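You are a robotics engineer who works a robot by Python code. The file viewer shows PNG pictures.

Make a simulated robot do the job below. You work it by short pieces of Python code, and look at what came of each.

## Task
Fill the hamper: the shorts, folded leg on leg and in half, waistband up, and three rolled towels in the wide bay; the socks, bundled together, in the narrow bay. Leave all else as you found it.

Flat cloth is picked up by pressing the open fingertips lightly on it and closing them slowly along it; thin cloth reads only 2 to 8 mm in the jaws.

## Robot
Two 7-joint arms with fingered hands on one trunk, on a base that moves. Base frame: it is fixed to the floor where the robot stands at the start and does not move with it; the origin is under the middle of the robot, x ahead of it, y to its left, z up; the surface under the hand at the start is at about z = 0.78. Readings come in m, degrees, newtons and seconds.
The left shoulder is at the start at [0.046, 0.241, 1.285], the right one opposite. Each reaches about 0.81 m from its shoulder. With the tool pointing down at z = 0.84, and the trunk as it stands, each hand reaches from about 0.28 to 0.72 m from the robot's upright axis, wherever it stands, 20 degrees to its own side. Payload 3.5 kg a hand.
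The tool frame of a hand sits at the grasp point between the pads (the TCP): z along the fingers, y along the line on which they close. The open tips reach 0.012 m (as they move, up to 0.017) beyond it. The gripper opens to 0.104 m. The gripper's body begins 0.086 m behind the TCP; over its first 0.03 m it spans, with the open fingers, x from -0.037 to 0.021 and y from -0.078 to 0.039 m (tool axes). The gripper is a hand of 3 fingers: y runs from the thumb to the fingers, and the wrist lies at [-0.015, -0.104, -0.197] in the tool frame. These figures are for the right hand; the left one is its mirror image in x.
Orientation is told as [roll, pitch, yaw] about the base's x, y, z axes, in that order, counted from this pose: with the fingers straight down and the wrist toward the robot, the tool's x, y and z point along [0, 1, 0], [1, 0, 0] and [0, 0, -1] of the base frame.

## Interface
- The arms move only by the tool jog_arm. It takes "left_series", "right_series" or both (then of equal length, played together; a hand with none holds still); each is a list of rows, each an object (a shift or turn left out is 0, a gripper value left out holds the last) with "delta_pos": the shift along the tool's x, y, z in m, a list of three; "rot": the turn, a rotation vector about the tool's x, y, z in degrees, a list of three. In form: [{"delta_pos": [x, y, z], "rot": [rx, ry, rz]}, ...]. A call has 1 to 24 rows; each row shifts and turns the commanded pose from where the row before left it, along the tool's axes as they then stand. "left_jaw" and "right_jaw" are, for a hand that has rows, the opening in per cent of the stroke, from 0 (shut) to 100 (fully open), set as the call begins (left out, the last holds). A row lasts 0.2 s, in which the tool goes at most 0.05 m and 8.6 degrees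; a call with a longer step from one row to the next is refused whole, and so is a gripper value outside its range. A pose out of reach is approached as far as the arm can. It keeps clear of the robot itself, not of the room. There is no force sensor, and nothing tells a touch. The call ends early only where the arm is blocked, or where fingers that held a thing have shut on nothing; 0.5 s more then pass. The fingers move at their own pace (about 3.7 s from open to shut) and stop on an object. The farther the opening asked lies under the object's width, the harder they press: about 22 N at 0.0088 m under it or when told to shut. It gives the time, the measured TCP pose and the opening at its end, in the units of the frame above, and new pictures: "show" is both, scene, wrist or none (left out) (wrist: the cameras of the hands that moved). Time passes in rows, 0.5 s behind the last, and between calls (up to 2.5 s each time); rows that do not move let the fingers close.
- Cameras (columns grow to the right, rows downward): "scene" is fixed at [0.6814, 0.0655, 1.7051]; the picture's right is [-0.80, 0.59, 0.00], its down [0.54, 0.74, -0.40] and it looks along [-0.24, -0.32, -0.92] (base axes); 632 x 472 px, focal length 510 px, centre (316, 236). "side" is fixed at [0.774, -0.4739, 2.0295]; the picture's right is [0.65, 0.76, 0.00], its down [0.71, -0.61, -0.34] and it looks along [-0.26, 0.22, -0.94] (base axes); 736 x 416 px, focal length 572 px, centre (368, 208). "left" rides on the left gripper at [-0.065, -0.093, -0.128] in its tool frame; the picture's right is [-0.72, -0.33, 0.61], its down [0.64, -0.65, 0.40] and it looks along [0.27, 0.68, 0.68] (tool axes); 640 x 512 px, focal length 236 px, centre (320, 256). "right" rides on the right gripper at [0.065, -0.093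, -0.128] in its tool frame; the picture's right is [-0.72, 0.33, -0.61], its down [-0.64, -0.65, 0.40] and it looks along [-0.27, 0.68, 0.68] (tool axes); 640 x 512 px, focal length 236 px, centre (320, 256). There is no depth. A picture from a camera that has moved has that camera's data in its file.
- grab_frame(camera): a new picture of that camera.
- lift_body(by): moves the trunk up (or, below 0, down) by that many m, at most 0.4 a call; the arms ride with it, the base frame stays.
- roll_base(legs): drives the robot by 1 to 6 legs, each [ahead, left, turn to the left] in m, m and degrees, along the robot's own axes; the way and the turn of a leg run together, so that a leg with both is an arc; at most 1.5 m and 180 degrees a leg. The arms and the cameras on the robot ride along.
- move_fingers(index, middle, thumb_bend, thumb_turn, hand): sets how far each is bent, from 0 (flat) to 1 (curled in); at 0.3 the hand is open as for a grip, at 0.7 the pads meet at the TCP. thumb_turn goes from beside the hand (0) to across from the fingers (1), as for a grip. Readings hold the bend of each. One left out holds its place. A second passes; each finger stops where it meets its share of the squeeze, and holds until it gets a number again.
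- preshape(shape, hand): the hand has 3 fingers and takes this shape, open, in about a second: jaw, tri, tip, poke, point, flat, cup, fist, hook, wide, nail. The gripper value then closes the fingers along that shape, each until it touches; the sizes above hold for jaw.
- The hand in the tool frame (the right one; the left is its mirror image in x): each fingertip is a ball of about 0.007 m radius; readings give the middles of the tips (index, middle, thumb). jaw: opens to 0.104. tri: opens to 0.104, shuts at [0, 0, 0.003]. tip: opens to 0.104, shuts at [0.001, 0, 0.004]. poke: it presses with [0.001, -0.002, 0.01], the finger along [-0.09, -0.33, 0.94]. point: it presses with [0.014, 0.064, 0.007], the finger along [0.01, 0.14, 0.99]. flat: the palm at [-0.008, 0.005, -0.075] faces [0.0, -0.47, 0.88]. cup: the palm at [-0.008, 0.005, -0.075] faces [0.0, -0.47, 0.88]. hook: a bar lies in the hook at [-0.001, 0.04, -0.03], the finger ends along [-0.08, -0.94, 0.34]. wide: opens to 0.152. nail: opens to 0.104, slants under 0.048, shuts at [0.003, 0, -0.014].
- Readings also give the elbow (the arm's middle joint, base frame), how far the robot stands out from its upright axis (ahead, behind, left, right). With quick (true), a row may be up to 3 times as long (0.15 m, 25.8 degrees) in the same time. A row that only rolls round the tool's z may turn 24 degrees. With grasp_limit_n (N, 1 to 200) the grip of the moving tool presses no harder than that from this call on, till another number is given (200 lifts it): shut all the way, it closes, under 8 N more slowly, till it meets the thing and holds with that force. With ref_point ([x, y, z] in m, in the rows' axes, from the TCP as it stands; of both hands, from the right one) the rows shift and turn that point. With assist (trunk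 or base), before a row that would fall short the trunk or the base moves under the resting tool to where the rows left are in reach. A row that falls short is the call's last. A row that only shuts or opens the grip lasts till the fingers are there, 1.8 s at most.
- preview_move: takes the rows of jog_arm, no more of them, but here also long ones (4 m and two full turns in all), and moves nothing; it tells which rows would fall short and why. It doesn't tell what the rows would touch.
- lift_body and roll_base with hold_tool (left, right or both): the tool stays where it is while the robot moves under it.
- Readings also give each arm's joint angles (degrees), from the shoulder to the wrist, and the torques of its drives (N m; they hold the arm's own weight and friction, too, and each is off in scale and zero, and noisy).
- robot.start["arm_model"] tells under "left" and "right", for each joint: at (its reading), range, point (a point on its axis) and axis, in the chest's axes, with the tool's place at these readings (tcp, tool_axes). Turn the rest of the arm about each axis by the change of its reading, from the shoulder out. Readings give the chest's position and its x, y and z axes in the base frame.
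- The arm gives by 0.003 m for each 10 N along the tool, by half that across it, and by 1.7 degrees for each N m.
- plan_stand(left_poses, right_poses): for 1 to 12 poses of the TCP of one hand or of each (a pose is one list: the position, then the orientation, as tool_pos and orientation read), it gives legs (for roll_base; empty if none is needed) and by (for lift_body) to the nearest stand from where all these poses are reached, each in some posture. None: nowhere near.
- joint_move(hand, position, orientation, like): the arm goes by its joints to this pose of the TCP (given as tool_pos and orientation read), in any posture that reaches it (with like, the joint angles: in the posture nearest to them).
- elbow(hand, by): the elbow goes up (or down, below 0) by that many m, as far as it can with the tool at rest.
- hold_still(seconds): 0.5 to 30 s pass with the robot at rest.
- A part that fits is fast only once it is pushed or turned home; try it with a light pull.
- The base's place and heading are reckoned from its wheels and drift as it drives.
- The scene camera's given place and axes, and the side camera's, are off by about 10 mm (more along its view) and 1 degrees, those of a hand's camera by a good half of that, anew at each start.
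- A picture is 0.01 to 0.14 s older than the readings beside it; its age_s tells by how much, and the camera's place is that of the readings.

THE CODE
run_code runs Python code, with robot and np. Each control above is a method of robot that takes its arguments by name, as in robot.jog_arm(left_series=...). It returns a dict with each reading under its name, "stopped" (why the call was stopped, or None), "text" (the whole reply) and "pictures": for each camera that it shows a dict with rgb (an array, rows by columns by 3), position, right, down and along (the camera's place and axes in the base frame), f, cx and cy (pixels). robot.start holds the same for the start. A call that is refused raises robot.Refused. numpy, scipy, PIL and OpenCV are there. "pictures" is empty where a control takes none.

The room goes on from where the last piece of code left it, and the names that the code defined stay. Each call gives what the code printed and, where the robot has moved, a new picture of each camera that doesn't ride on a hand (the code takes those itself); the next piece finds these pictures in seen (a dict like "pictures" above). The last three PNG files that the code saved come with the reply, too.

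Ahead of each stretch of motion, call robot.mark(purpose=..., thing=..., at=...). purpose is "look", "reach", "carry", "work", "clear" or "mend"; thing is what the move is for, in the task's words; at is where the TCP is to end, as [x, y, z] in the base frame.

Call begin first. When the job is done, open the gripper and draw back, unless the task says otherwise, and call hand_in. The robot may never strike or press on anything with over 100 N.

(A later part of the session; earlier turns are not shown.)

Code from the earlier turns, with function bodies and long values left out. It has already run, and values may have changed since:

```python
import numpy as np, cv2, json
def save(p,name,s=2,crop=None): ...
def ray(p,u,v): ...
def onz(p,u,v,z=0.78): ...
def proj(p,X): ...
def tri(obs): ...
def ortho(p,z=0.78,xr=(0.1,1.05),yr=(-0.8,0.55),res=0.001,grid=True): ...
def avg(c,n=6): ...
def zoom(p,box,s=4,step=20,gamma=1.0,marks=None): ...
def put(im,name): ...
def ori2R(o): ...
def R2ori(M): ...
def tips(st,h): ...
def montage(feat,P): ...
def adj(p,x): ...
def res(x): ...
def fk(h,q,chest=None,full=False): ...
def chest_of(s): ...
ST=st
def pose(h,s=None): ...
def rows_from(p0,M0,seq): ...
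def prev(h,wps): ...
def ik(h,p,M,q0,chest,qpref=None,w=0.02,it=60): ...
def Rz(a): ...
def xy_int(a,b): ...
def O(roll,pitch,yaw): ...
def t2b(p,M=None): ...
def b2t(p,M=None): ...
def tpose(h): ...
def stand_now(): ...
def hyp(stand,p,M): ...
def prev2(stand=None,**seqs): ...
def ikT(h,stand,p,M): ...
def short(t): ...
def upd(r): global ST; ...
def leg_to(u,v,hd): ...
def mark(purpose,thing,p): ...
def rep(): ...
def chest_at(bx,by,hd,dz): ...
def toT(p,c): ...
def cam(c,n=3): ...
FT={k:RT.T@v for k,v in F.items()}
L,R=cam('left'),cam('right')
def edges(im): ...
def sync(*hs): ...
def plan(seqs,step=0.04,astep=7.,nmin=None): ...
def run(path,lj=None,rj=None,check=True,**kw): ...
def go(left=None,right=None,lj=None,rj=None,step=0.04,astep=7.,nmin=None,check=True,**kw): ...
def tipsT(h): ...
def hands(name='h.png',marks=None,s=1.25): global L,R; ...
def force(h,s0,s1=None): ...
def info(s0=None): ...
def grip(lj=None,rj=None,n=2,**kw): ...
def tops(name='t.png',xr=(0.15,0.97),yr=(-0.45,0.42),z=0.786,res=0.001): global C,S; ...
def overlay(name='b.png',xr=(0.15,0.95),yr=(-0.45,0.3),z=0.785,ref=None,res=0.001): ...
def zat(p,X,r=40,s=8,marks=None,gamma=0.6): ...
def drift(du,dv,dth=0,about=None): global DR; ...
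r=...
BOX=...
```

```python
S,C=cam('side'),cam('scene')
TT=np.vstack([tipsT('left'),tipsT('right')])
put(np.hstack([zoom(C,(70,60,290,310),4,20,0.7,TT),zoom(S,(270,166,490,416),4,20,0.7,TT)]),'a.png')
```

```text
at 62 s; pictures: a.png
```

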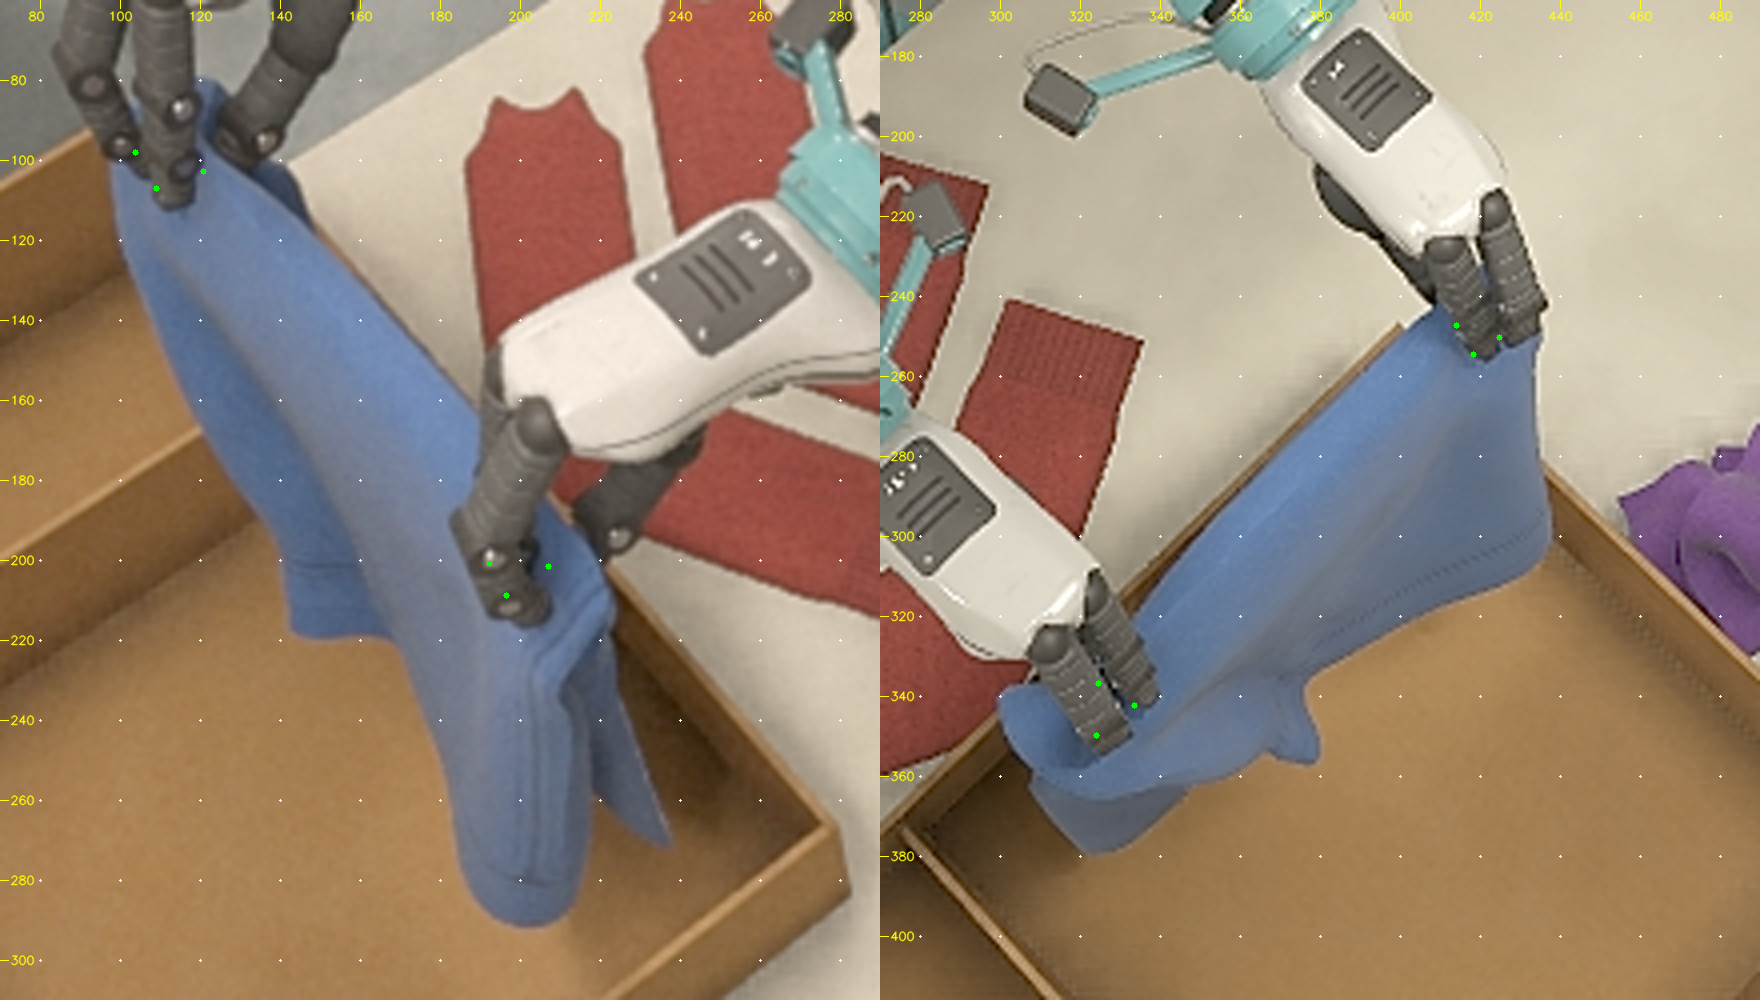

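```python
drift(0,0.003)
print(tri([(C,205,288),(S,436,304)]),tri([(C,143,219),(S,379,357)]),onz(C,237,271,0.93),onz(S,324,379,0.93),onz(S,300,340,1.14))
r=go(left=[([0.78,-0.287,1.125],O(0,-38,0)),([0.858,-0.289,1.025],O(0,-40,0))],right=[([0.782,-0.489,1.125],O(0,-38,0)),([0.86,-0.491,1.025],O(0,-40,0))],step=0.03)
rep();hands(marks=BOX)
```

```text
(array([ 0.68271011, -0.27854151,  0.90772232]), [0.0076, 0.0076]) (array([ 0.6858025 , -0.43189014,  0.9383788 ]), [0.0003, 0.0003]) [ 0.61955379 -0.26068366  0.93      ] [ 0.64230155 -0.53133288  0.93      ] [ 0.59355395 -0.51641509  1.14      ]
NOT RUN: right hand would fall short: row 10 (row 10: the arm is stretched; short by 0.015 m and 0.0 degrees; the last pose is in reach with the trunk moved by -0.15 m; with assist the robot looks for a place from which the rows are in reach)
left fingertips at the last pose, as now bent (base frame): [[0.875, -0.249, 1.023], [0.876, -0.236, 1.023], [0.861, -0.244, 1.011]]
right fingertips at the last pose, as now bent (base frame): [[0.891, -0.438, 1.023], [0.89, -0.456, 1.022], [0.876, -0.443, 1.012]]
left [ 0.6243 -0.2828  1.1443] [ -0.  -35.9   0.1] gap 0.001 q [58.8, 26.6, -41.2, 122.1, 3.6, -90.6, 48.1] elbow [ 0.34 -0.06  1.07]
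right [ 0.6274 -0.4851  1.1444] [ -0.3 -35.9   0.5] gap 0.0 q [67.9, 17.3, -53.8, 112.9, 1.8, -90.7, 54.9] elbow [ 0.36 -0.73  1.1 ]
stand [ 0.039 -0.407 -1.7   -0.06 ] t 59.7
at 62 s; pictures: scene, side, h.png
```

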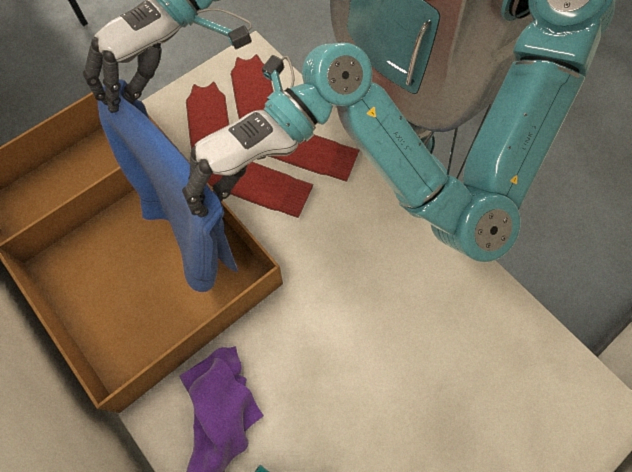

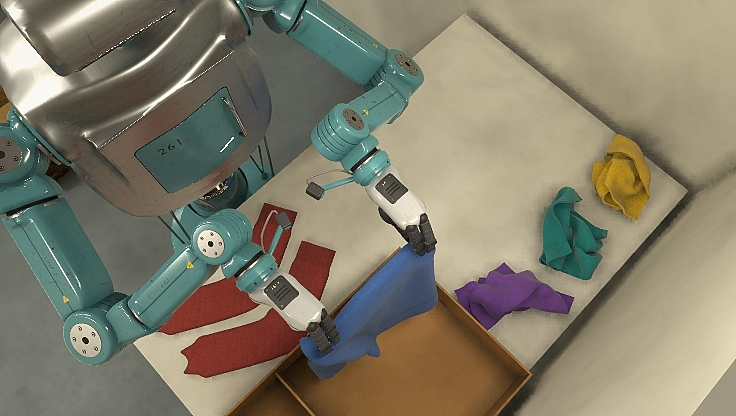

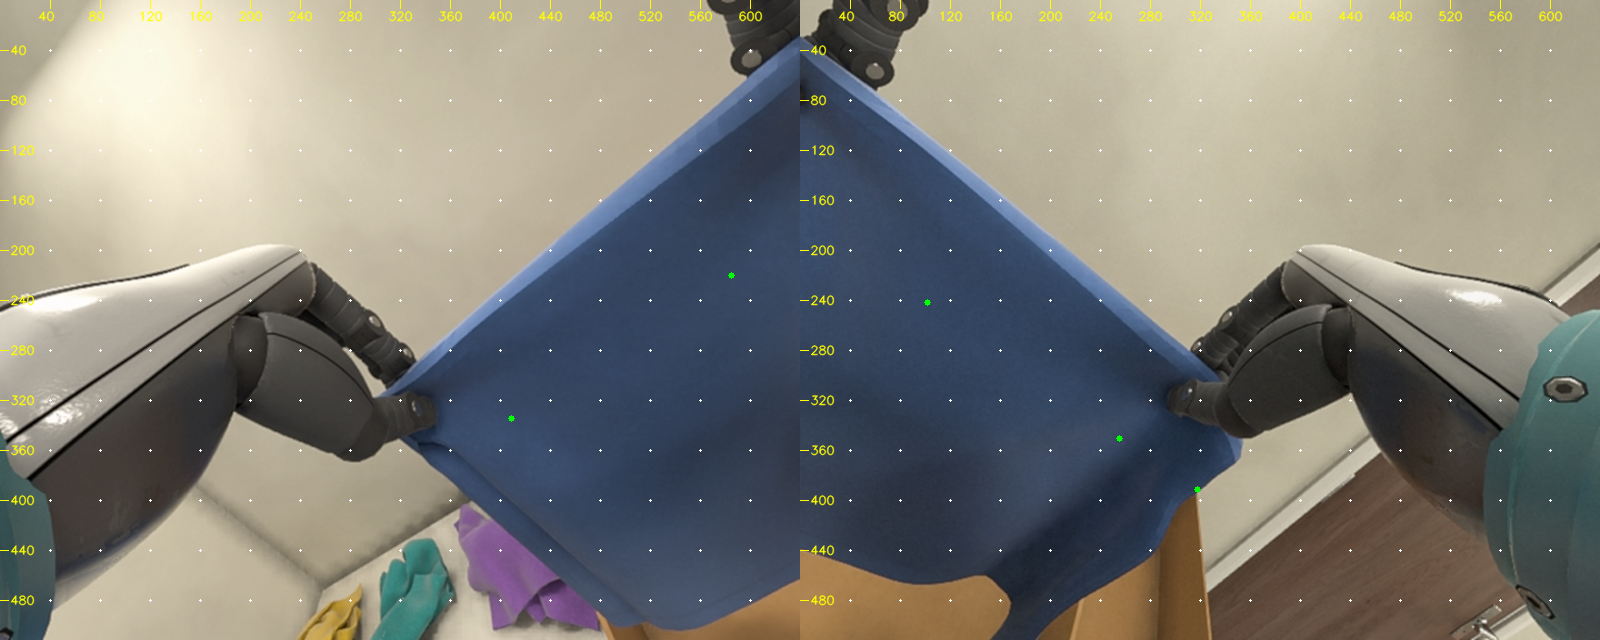

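```python
def pair(wps,vl,vr,yl=0,yr=0,du=0.002):
    return dict(left=[([u,vl,z],O(0,p,yl)) for u,z,p in wps],right=[([u+du,vr,z],O(0,p,yr)) for u,z,p in wps])
r=go(**pair([(0.77,1.12,-38),(0.836,1.025,-40),(0.808,0.985,-40),(0.765,0.945,-36)],-0.289,-0.491),step=[0.03,0.025,0.012,0.015])
rep();hands(marks=BOX)
```

```text
left err mm [-0.2  0.1 -0.1] ang 0.2 gap 0.001 at [ 0.7648 -0.2889  0.9449]
right err mm [-0.1  0.  -0.1] ang 0.2 gap 0.0 at [ 0.7669 -0.491   0.9449]
left [ 0.7648 -0.2889  0.9449] [ -0.2 -36.    0. ] gap 0.001 q [50.8, 15.2, -44.8, 72.5, -16.1, -44.2, 58.5] elbow [ 0.33 -0.12  1.03]
right [ 0.7669 -0.491   0.9449] [ -0.1 -35.9   0.2] gap 0.0 q [63.1, 8.8, -65.4, 61.2, -14.5, -45.7, 74.5] elbow [ 0.35 -0.68  1.07]
stand [ 0.039 -0.408 -1.7   -0.06 ] t 66.3
at 67 s; pictures: scene, side, h.png
```

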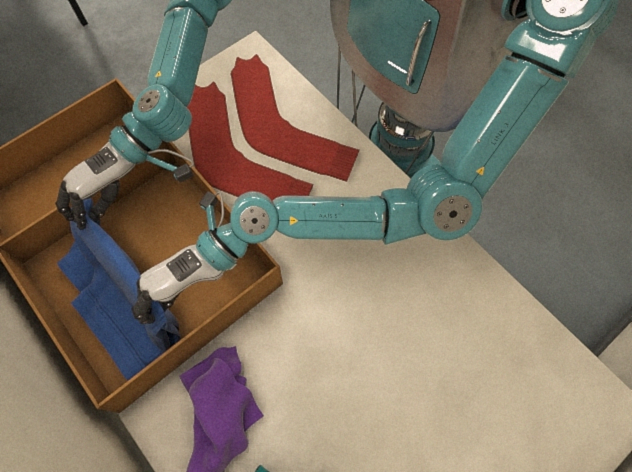

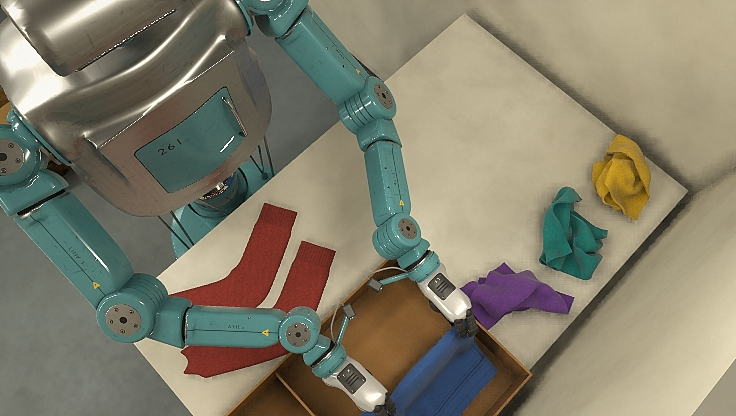

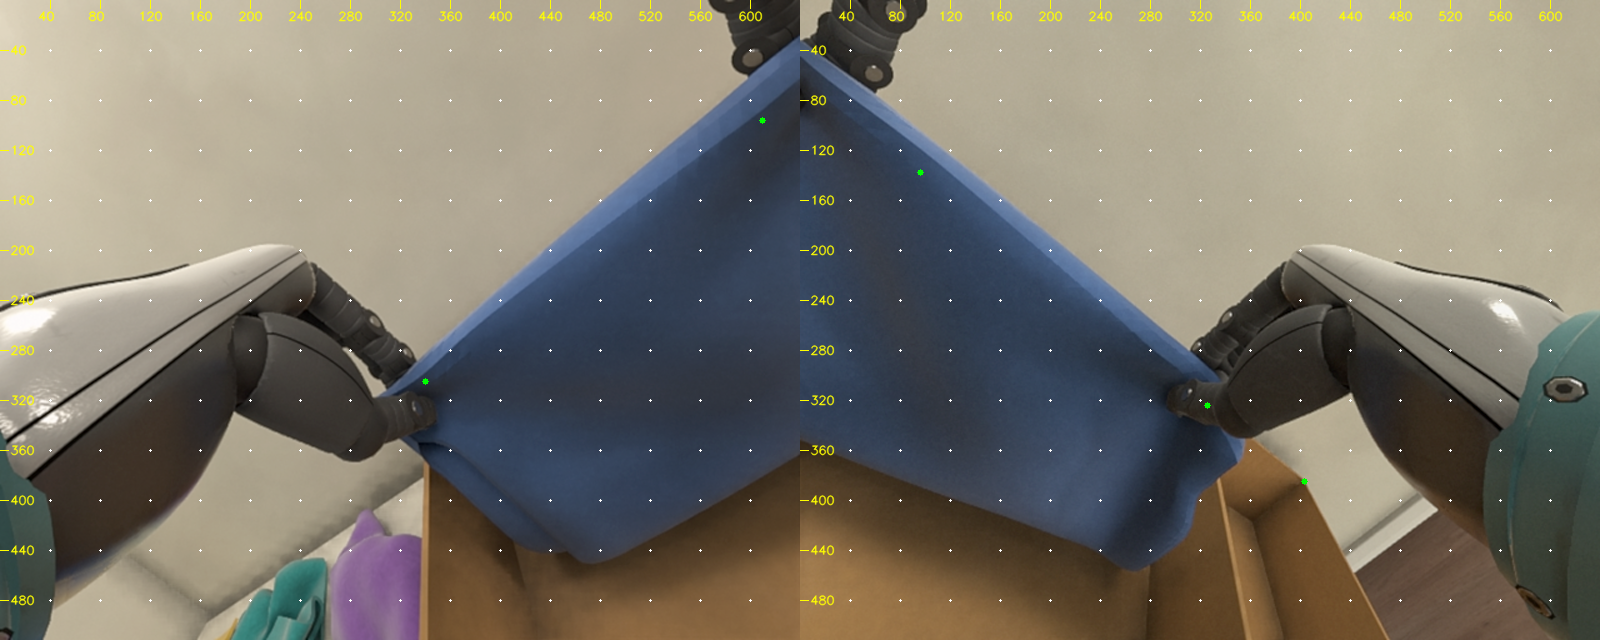

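```python
r=go(**pair([(0.715,0.90,-28),(0.668,0.856,-17),(0.64,0.824,-8)],-0.289,-0.491),step=0.018)
rep();hands(marks=BOX);tops(xr=(0.5,0.97),yr=(-0.8,-0.15),z=0.80,res=0.0008)
```

```text
left err mm [-0.3 -0.2  0.4] ang 0.2 gap 0.0005 at [ 0.6397 -0.2892  0.8244]
right err mm [-0.1  0.4  0.6] ang 0.4 gap 0.0 at [ 0.6419 -0.4906  0.8246]
left [ 0.6397 -0.2892  0.8244] [-0.1 -8.2  0. ] gap 0.0005 q [41.4, 19.8, -47.3, 84.4, 5.4, -63.9, 49.0] elbow [ 0.29 -0.1   1.  ]
right [ 0.6419 -0.4906  0.8246] [ 0.1 -8.3  0.2] gap 0.0 q [55.4, 14.8, -68.6, 75.3, 10.6, -61.9, 63.0] elbow [ 0.32 -0.71  1.04]
stand [ 0.039 -0.408 -1.7   -0.06 ] t 72.3
at 72 s; pictures: scene, side, h.png, t.png
```

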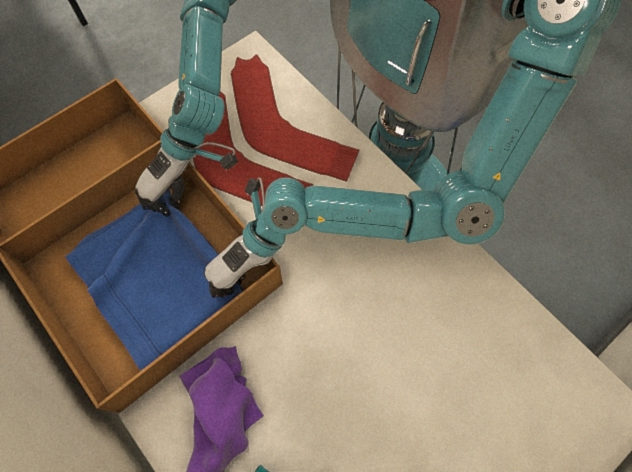

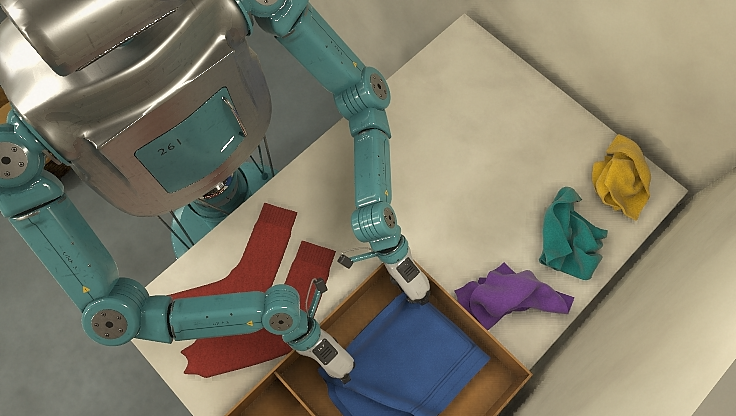

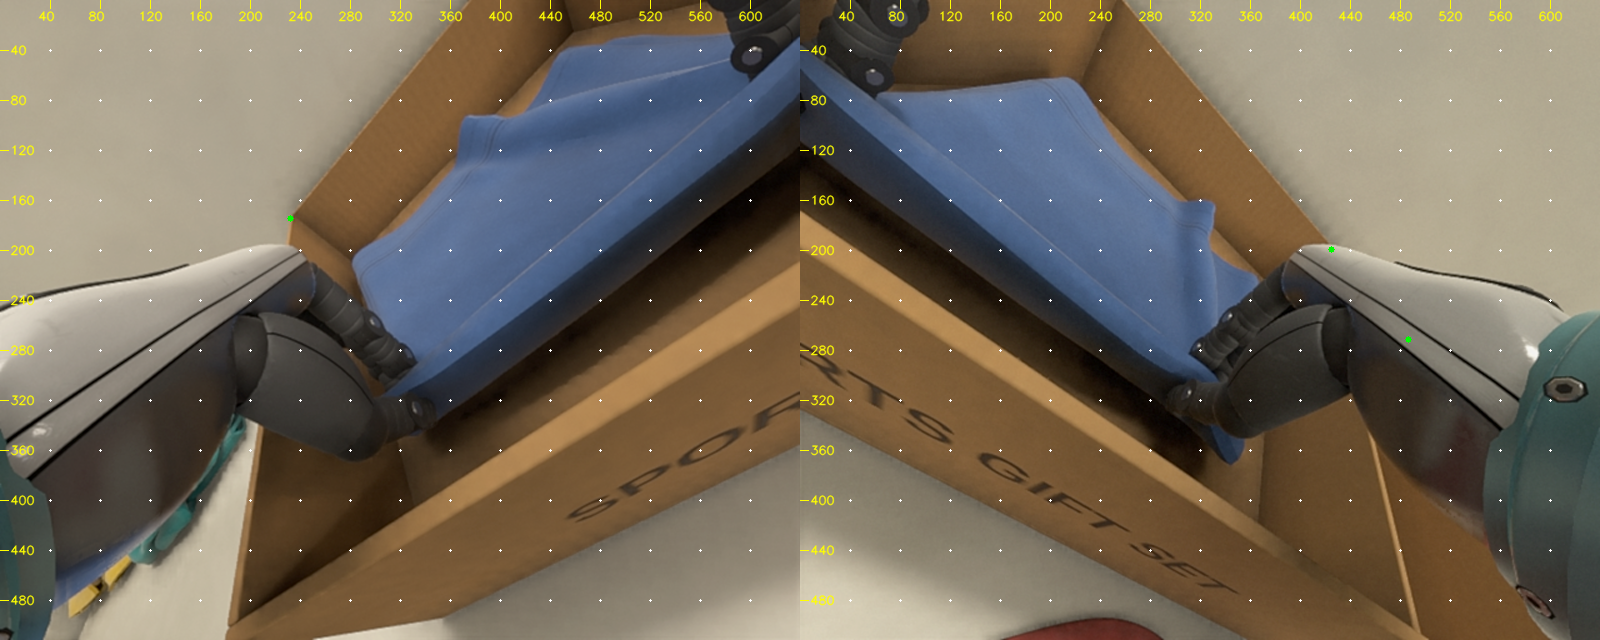

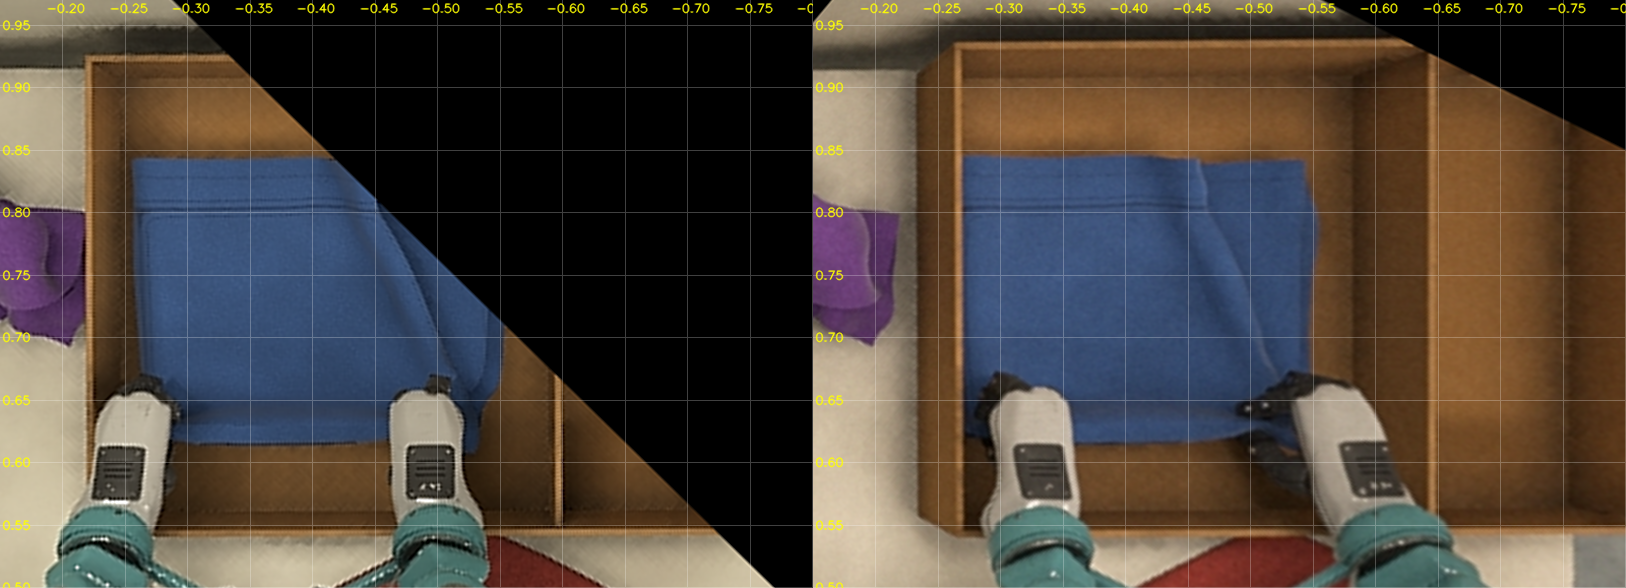

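```python
mark('clear','shorts',[0.62,-0.491,0.94])
r=go(**pair([(0.636,0.825,-2)],-0.289,-0.491),lj=42,rj=42,nmin=7)
r=go(**pair([(0.632,0.86,0),(0.62,0.935,0)],-0.289,-0.491),step=[0.02,0.035])
rep();hands(marks=BOX);tops(xr=(0.5,0.97),yr=(-0.8,-0.15),z=0.80,res=0.0008)
```

```text
left err mm [-0.3 -0.1  0.3] ang 0.1 gap 0.0451 at [ 0.6357 -0.2891  0.8253]
right err mm [0.7 0.4 0.7] ang 0.3 gap 0.0432 at [ 0.6387 -0.4906  0.8257]
left err mm [-0.1  0.3 -0.2] ang 0.4 gap 0.045 at [ 0.6199 -0.2887  0.9348]
right err mm [ 0.  -0.2  0.1] ang 0.2 gap 0.0432 at [ 0.622  -0.4912  0.9351]
left [ 0.6199 -0.2887  0.9348] [ 0.2 -0.3  0. ] gap 0.045 q [51.6, 21.3, -43.5, 96.2, 20.0, -88.1, 44.0] elbow [ 0.33 -0.09  1.04]
right [ 0.622  -0.4912  0.9351] [-0.1  0.1  0.2] gap 0.0432 q [65.3, 16.8, -62.8, 87.1, 27.9, -82.7, 55.6] elbow [ 0.35 -0.72  1.08]
stand [ 0.039 -0.408 -1.7   -0.06 ] t 75.6
at 76 s; pictures: scene, side, h.png, t.png
```

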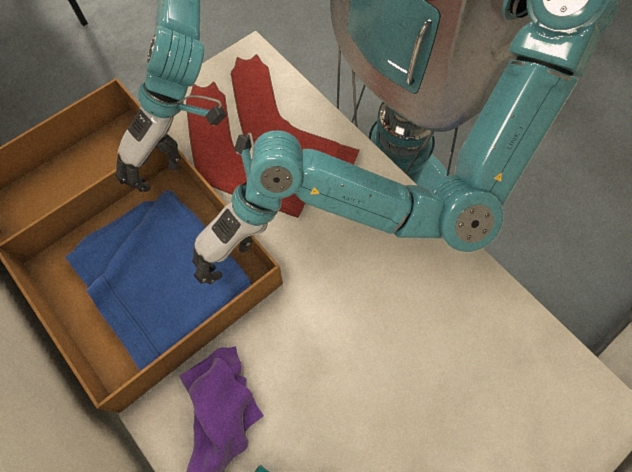

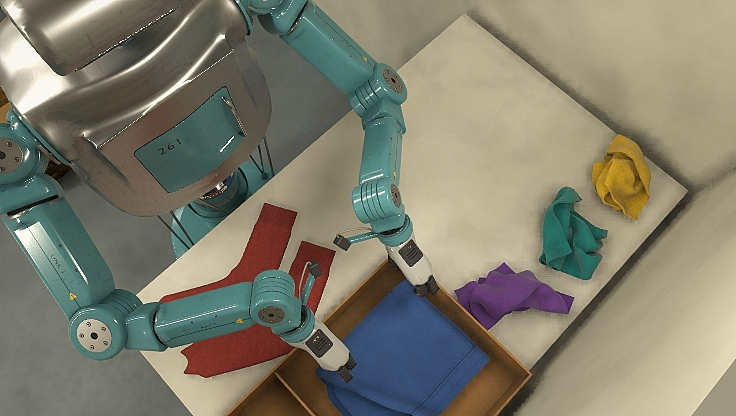

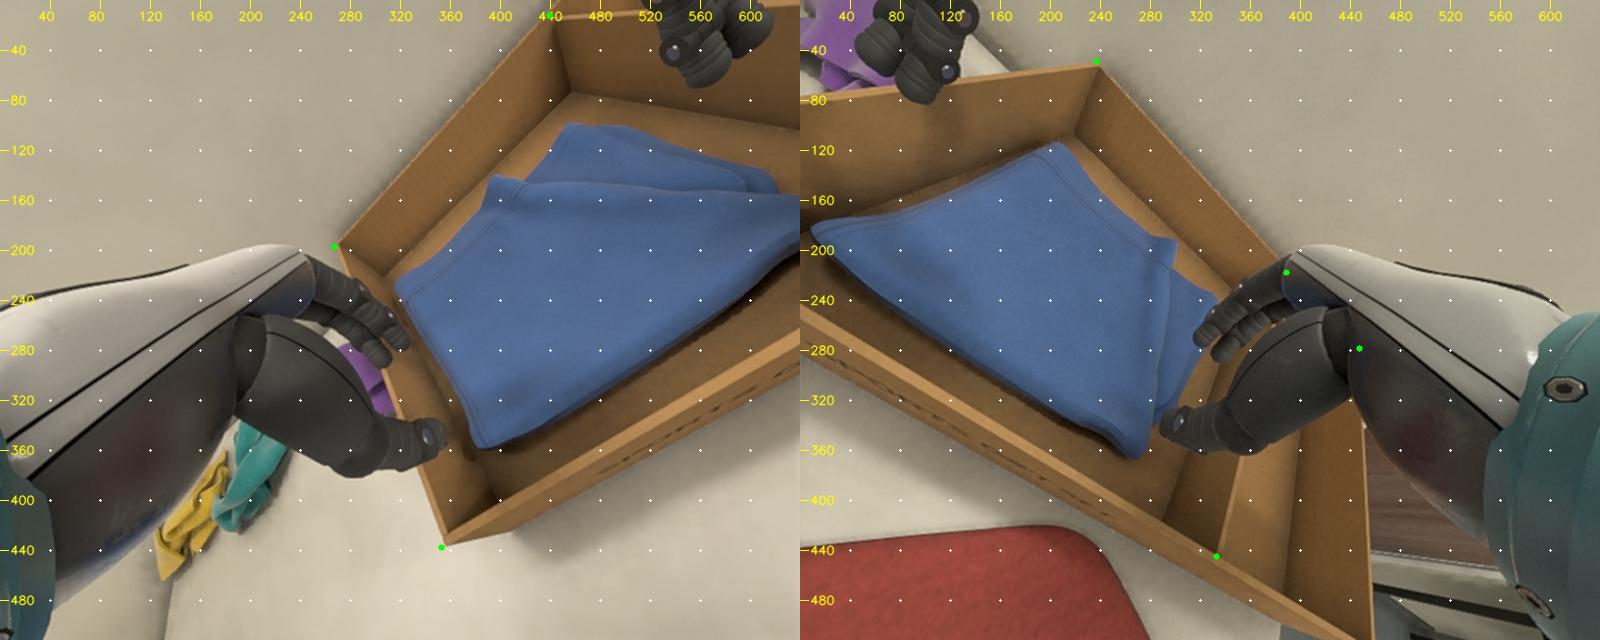

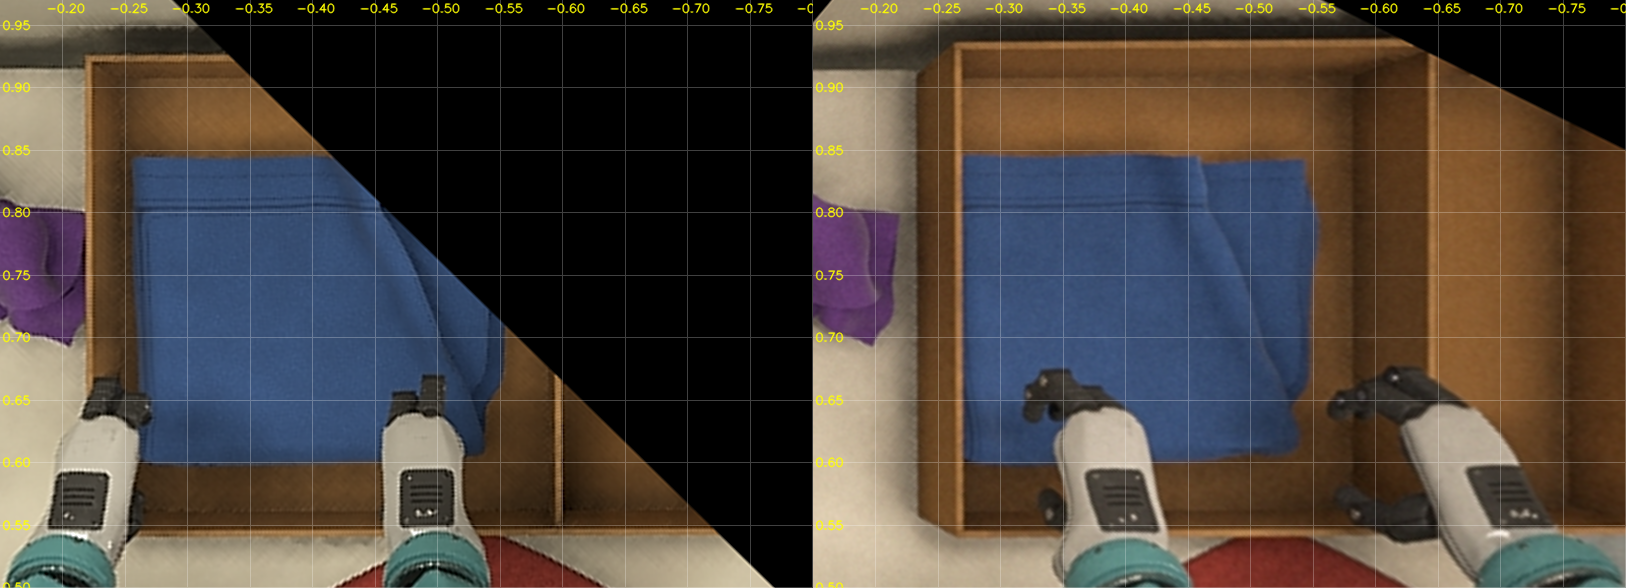

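```python
drift(0,0.004)
put(zoom(cam('scene'),(40,170,260,390),5,20,0.7),'a.png')
Lp,Rp=L,R
mark('reach','purple towel',[0.72,-0.08,0.80])
A=stand_now()
upd(robot.roll_base(legs=[leg_to(0.04,-0.125,0)]));sync();rep()
upd(robot.lift_body(by=-0.10,hold_tool='both'));sync();rep();print(ST['stands out'])
hands(marks=BOX);S,C=cam('side'),cam('scene')
```

```text
left [0.6146 0.0145 0.9351] [-0.2  0.1  2.1] gap 0.045 q [51.6, 21.3, -43.2, 96.1, 20.5, -88.2, 43.8] elbow [0.32 0.2  1.04]
right [ 0.6245 -0.1871  0.9352] [-0.2  0.1  2.4] gap 0.0432 q [65.3, 16.7, -62.8, 87.0, 27.9, -82.7, 55.6] elbow [ 0.36 -0.43  1.08]
stand [ 0.037 -0.13   0.6   -0.06 ] t 77.8
left [0.6145 0.0146 0.9359] [-0.2  0.1  2.1] gap 0.045 q [64.0, 20.7, -38.0, 107.3, 26.1, -106.3, 44.1] elbow [0.37 0.2  0.97]
right [ 0.6246 -0.1871  0.9355] [-0.1  0.1  2.3] gap 0.0432 q [77.0, 17.1, -56.5, 98.6, 34.0, -99.1, 56.1] elbow [ 0.41 -0.43  1.02]
stand [ 0.037 -0.129  0.6   -0.158] t 80.1
[0.65, 0.24, 0.4, 0.38]
at 80 s; pictures: scene, side, a.png, h.png
```

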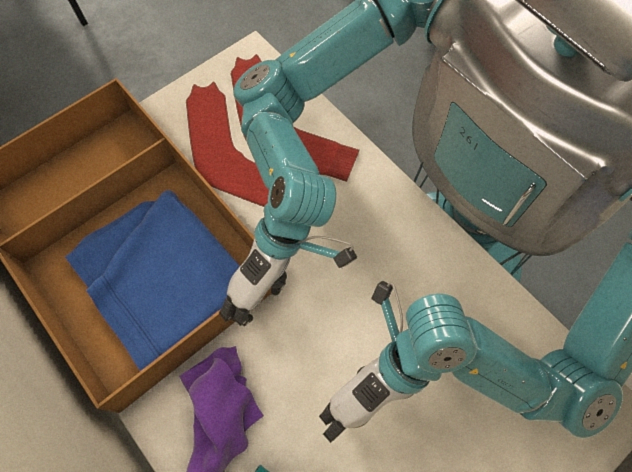

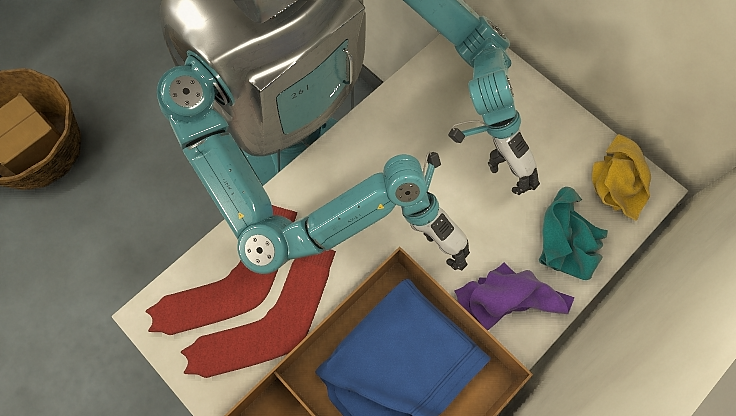

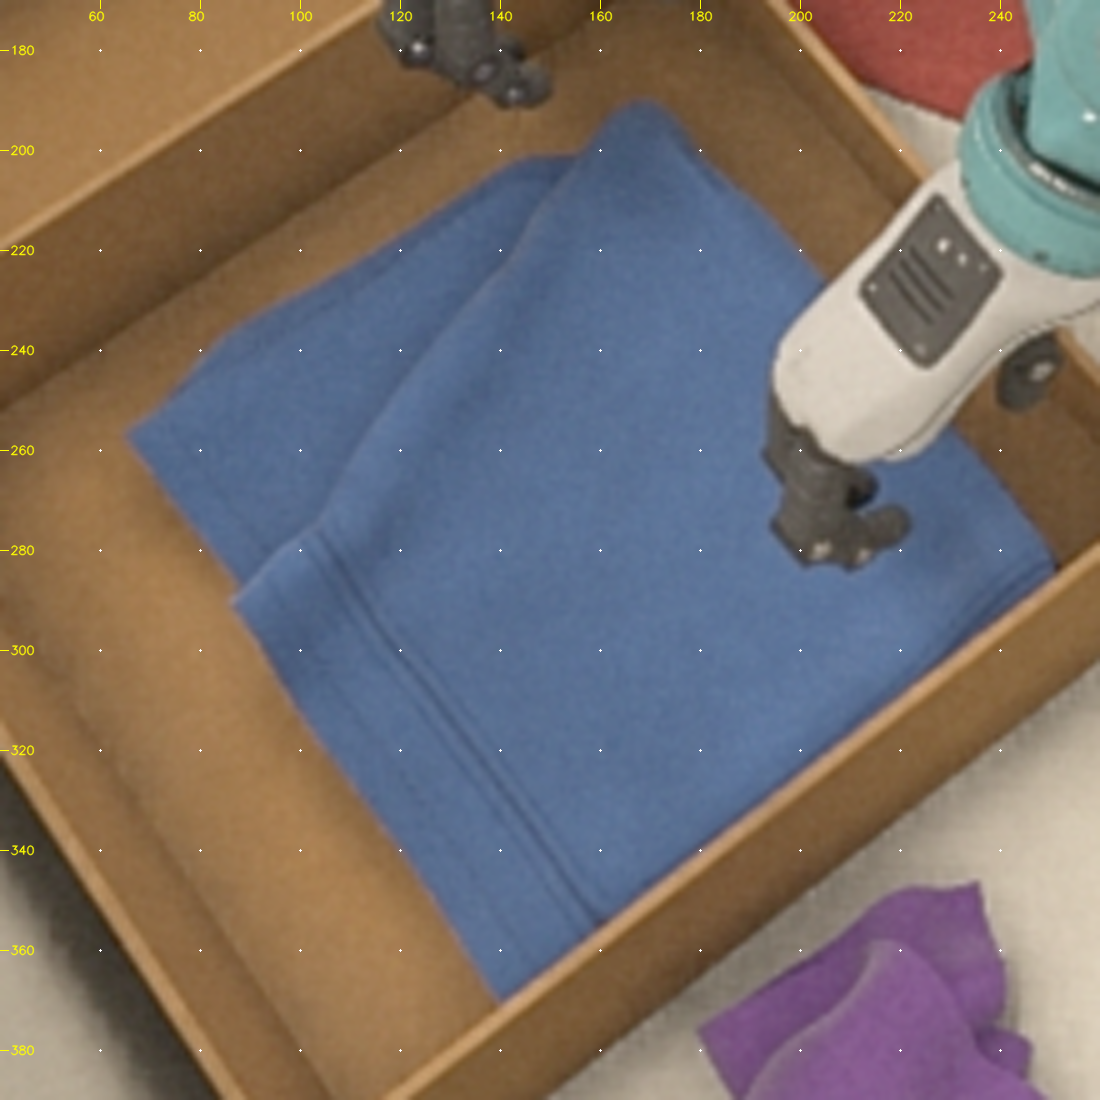

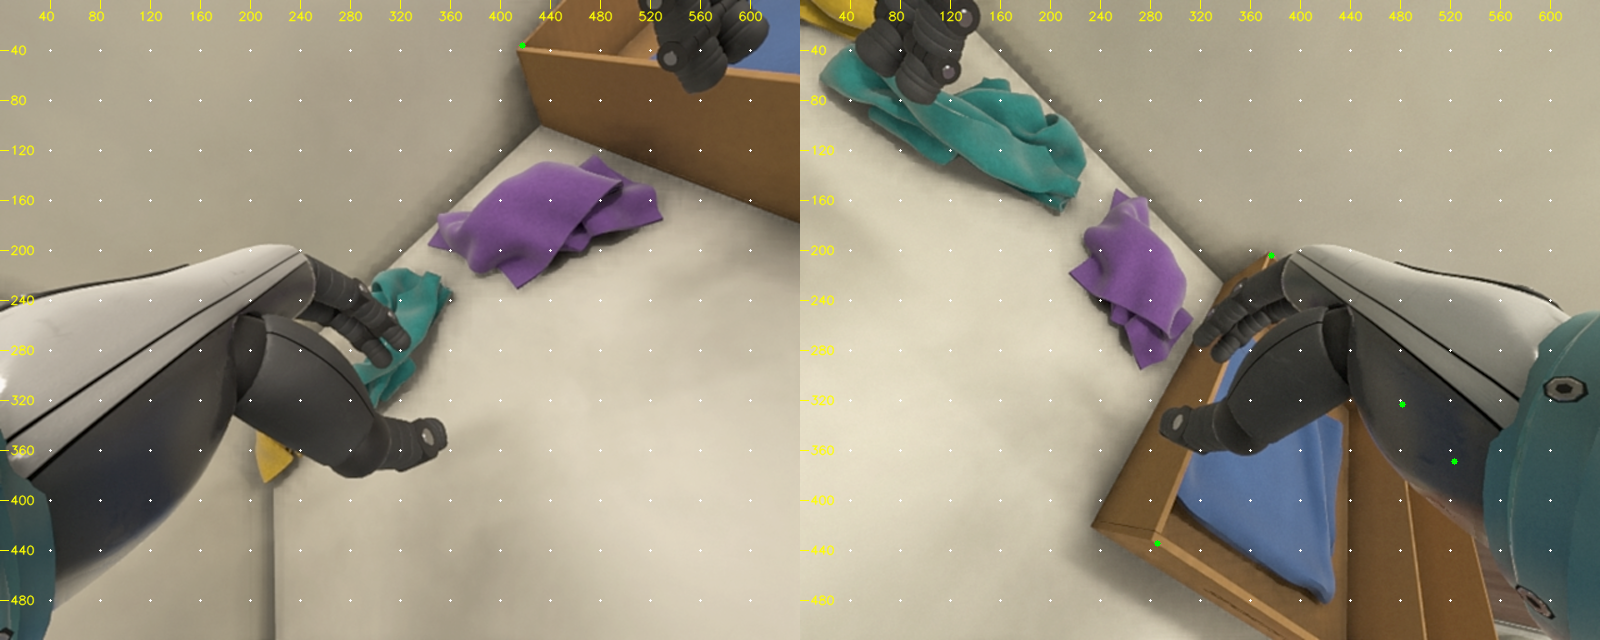

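```python
drift(0.002,0.002)
L,R,S,C=[cam(c,6) for c in('left','right','side','scene')]
def enh(p,box,s,step=20,gamma=0.7,marks=None):
    q=dict(p);im=p['rgb'].astype(np.float32)
    im=np.clip(im+1.0*(im-cv2.GaussianBlur(im,(0,0),2.5)),0,255)
    q['rgb']=im.astype(np.uint8);return zoom(q,box,s,step,gamma,marks)
def cat(ims,ax=1):
    m=max(i.shape[1-ax] for i in ims)
    return np.concatenate([np.pad(i,[(0,m-i.shape[0]) if ax==1 else (0,0),(0,m-i.shape[1]) if ax==0 else (0,0),(0,0)]) for i in ims],ax)
put(cat([enh(L,(335,115,540,240),5),enh(R,(205,140,325,305),5)]),'a.png')
put(cat([enh(S,(445,252,585,340),7),enh(C,(170,340,275,472),6)]),'b.png')
```

```text
at 80 s; pictures: a.png, b.png
```

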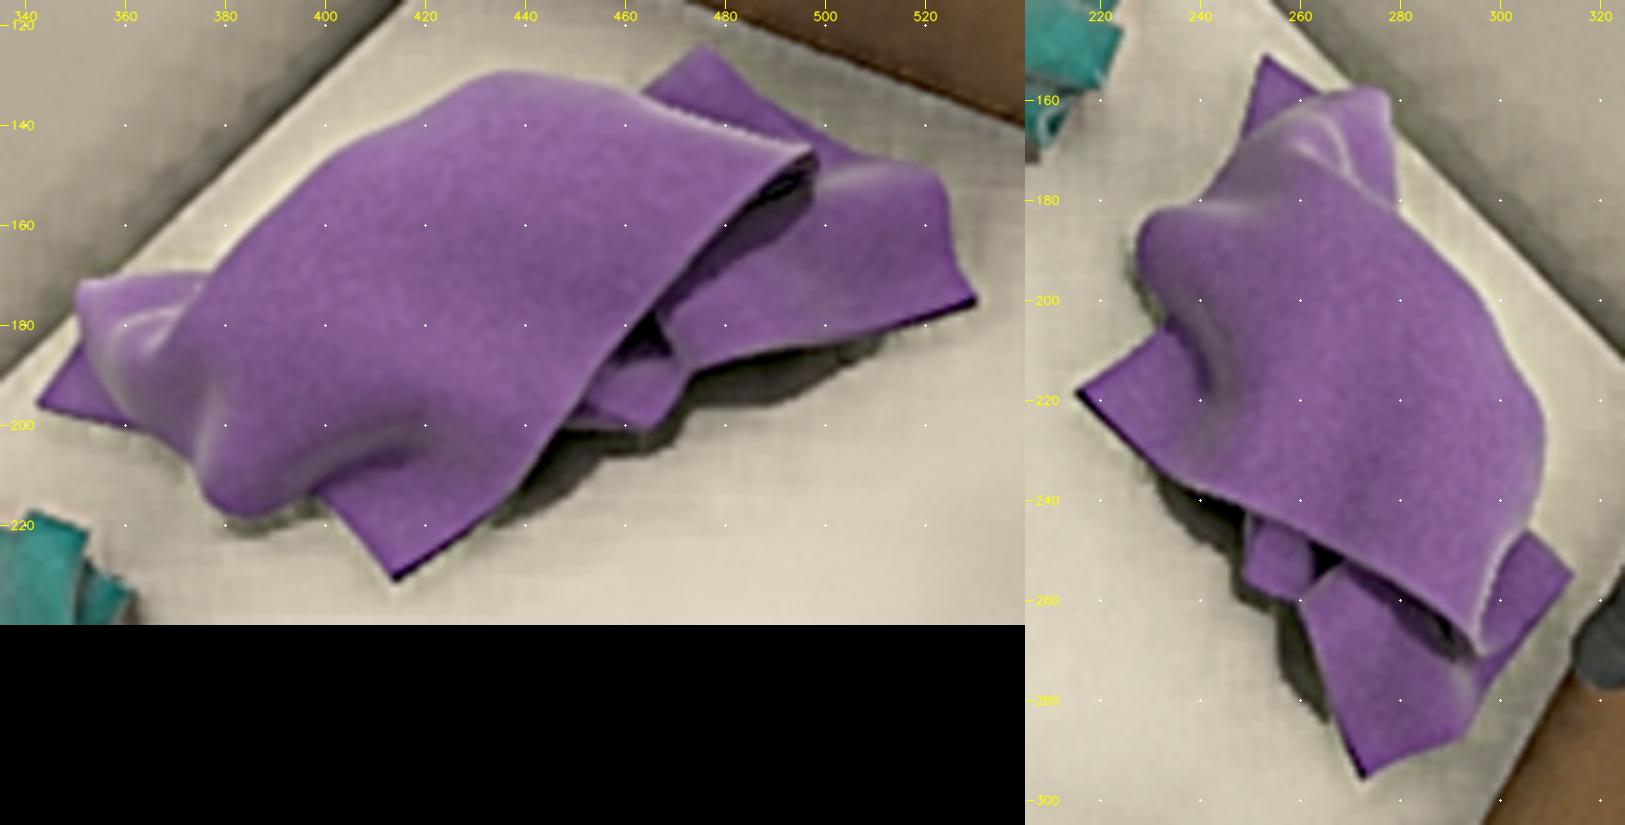

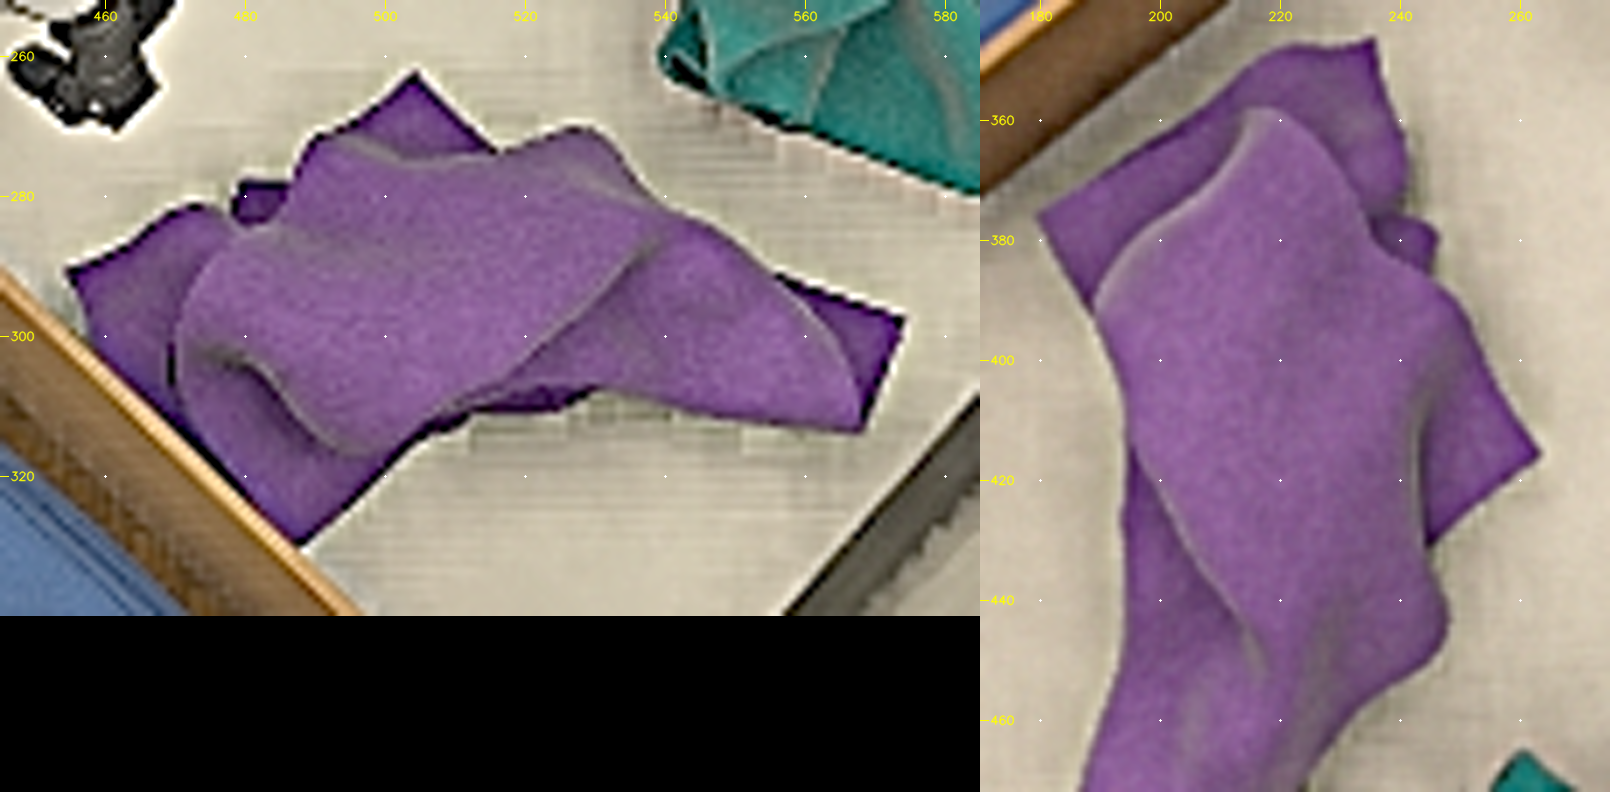

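```python
pp={'A':[(L,414,231),(R,215,218.5),(S,504.5,262.5),(C,263.5,415.5)],
'B':[(L,530,175),(R,273,295),(S,454.5,290.5),(C,235.5,346.5)],
'C':[(L,476,124),(R,314.5,255),(S,488,330),(C,179.5,376)],
'D':[(L,343,196),(R,253,151),(S,574,297)],
'loop':[(L,498,145),(R,296,271),(C,215,357.5)],
'Bedge':[(L,473,188),(R,260,261),(C,241,371),(S,474,281)],
'Bhump':[(L,522,150),(R,292,287),(C,220,348)],
'Aedge':[(L,437,213),(R,233,236),(S,490,271),(C,249,390)],
'Aside':[(L,397,212),(C,244,431)],
'Ahump':[(L,385,217),(R,228,187),(C,248,444),(S,528,270)]}
for k,o in pp.items(): print(k,*[np.round(a,4) for a in tri(o)])
put(cat([ortho(p,0.787,(0.62,0.93),(-0.27,0.03),0.0005) for p in (S,C,R)]),'a.png')
```

```text
A [ 0.7276 -0.0709  0.785 ] [0.0037 0.0038 0.0035 0.0042]
B [ 0.6952 -0.1971  0.7819] [0.0034 0.0048 0.004  0.0044]
C [ 0.8002 -0.2152  0.7925] [0.001  0.0037 0.001  0.005 ]
D [ 0.8861 -0.0198  0.7852] [0.0017 0.0029 0.0042]
loop [ 0.7339 -0.1963  0.81  ] [0.0039 0.0019 0.0057]
Bedge [ 0.7128 -0.152   0.7984] [0.0073 0.0047 0.0049 0.0074]
Bhump [ 0.718 -0.208  0.797] [0.003  0.0023 0.0052]
Aedge [ 0.7197 -0.1096  0.7953] [0.0092 0.0096 0.006  0.0131]
Aside [ 0.7663 -0.0714  0.7933] [0.0042 0.0042]
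Ahump [ 0.774  -0.0514  0.7952] [0.0024 0.0053 0.0035 0.0028]
at 80 s; pictures: a.png
```

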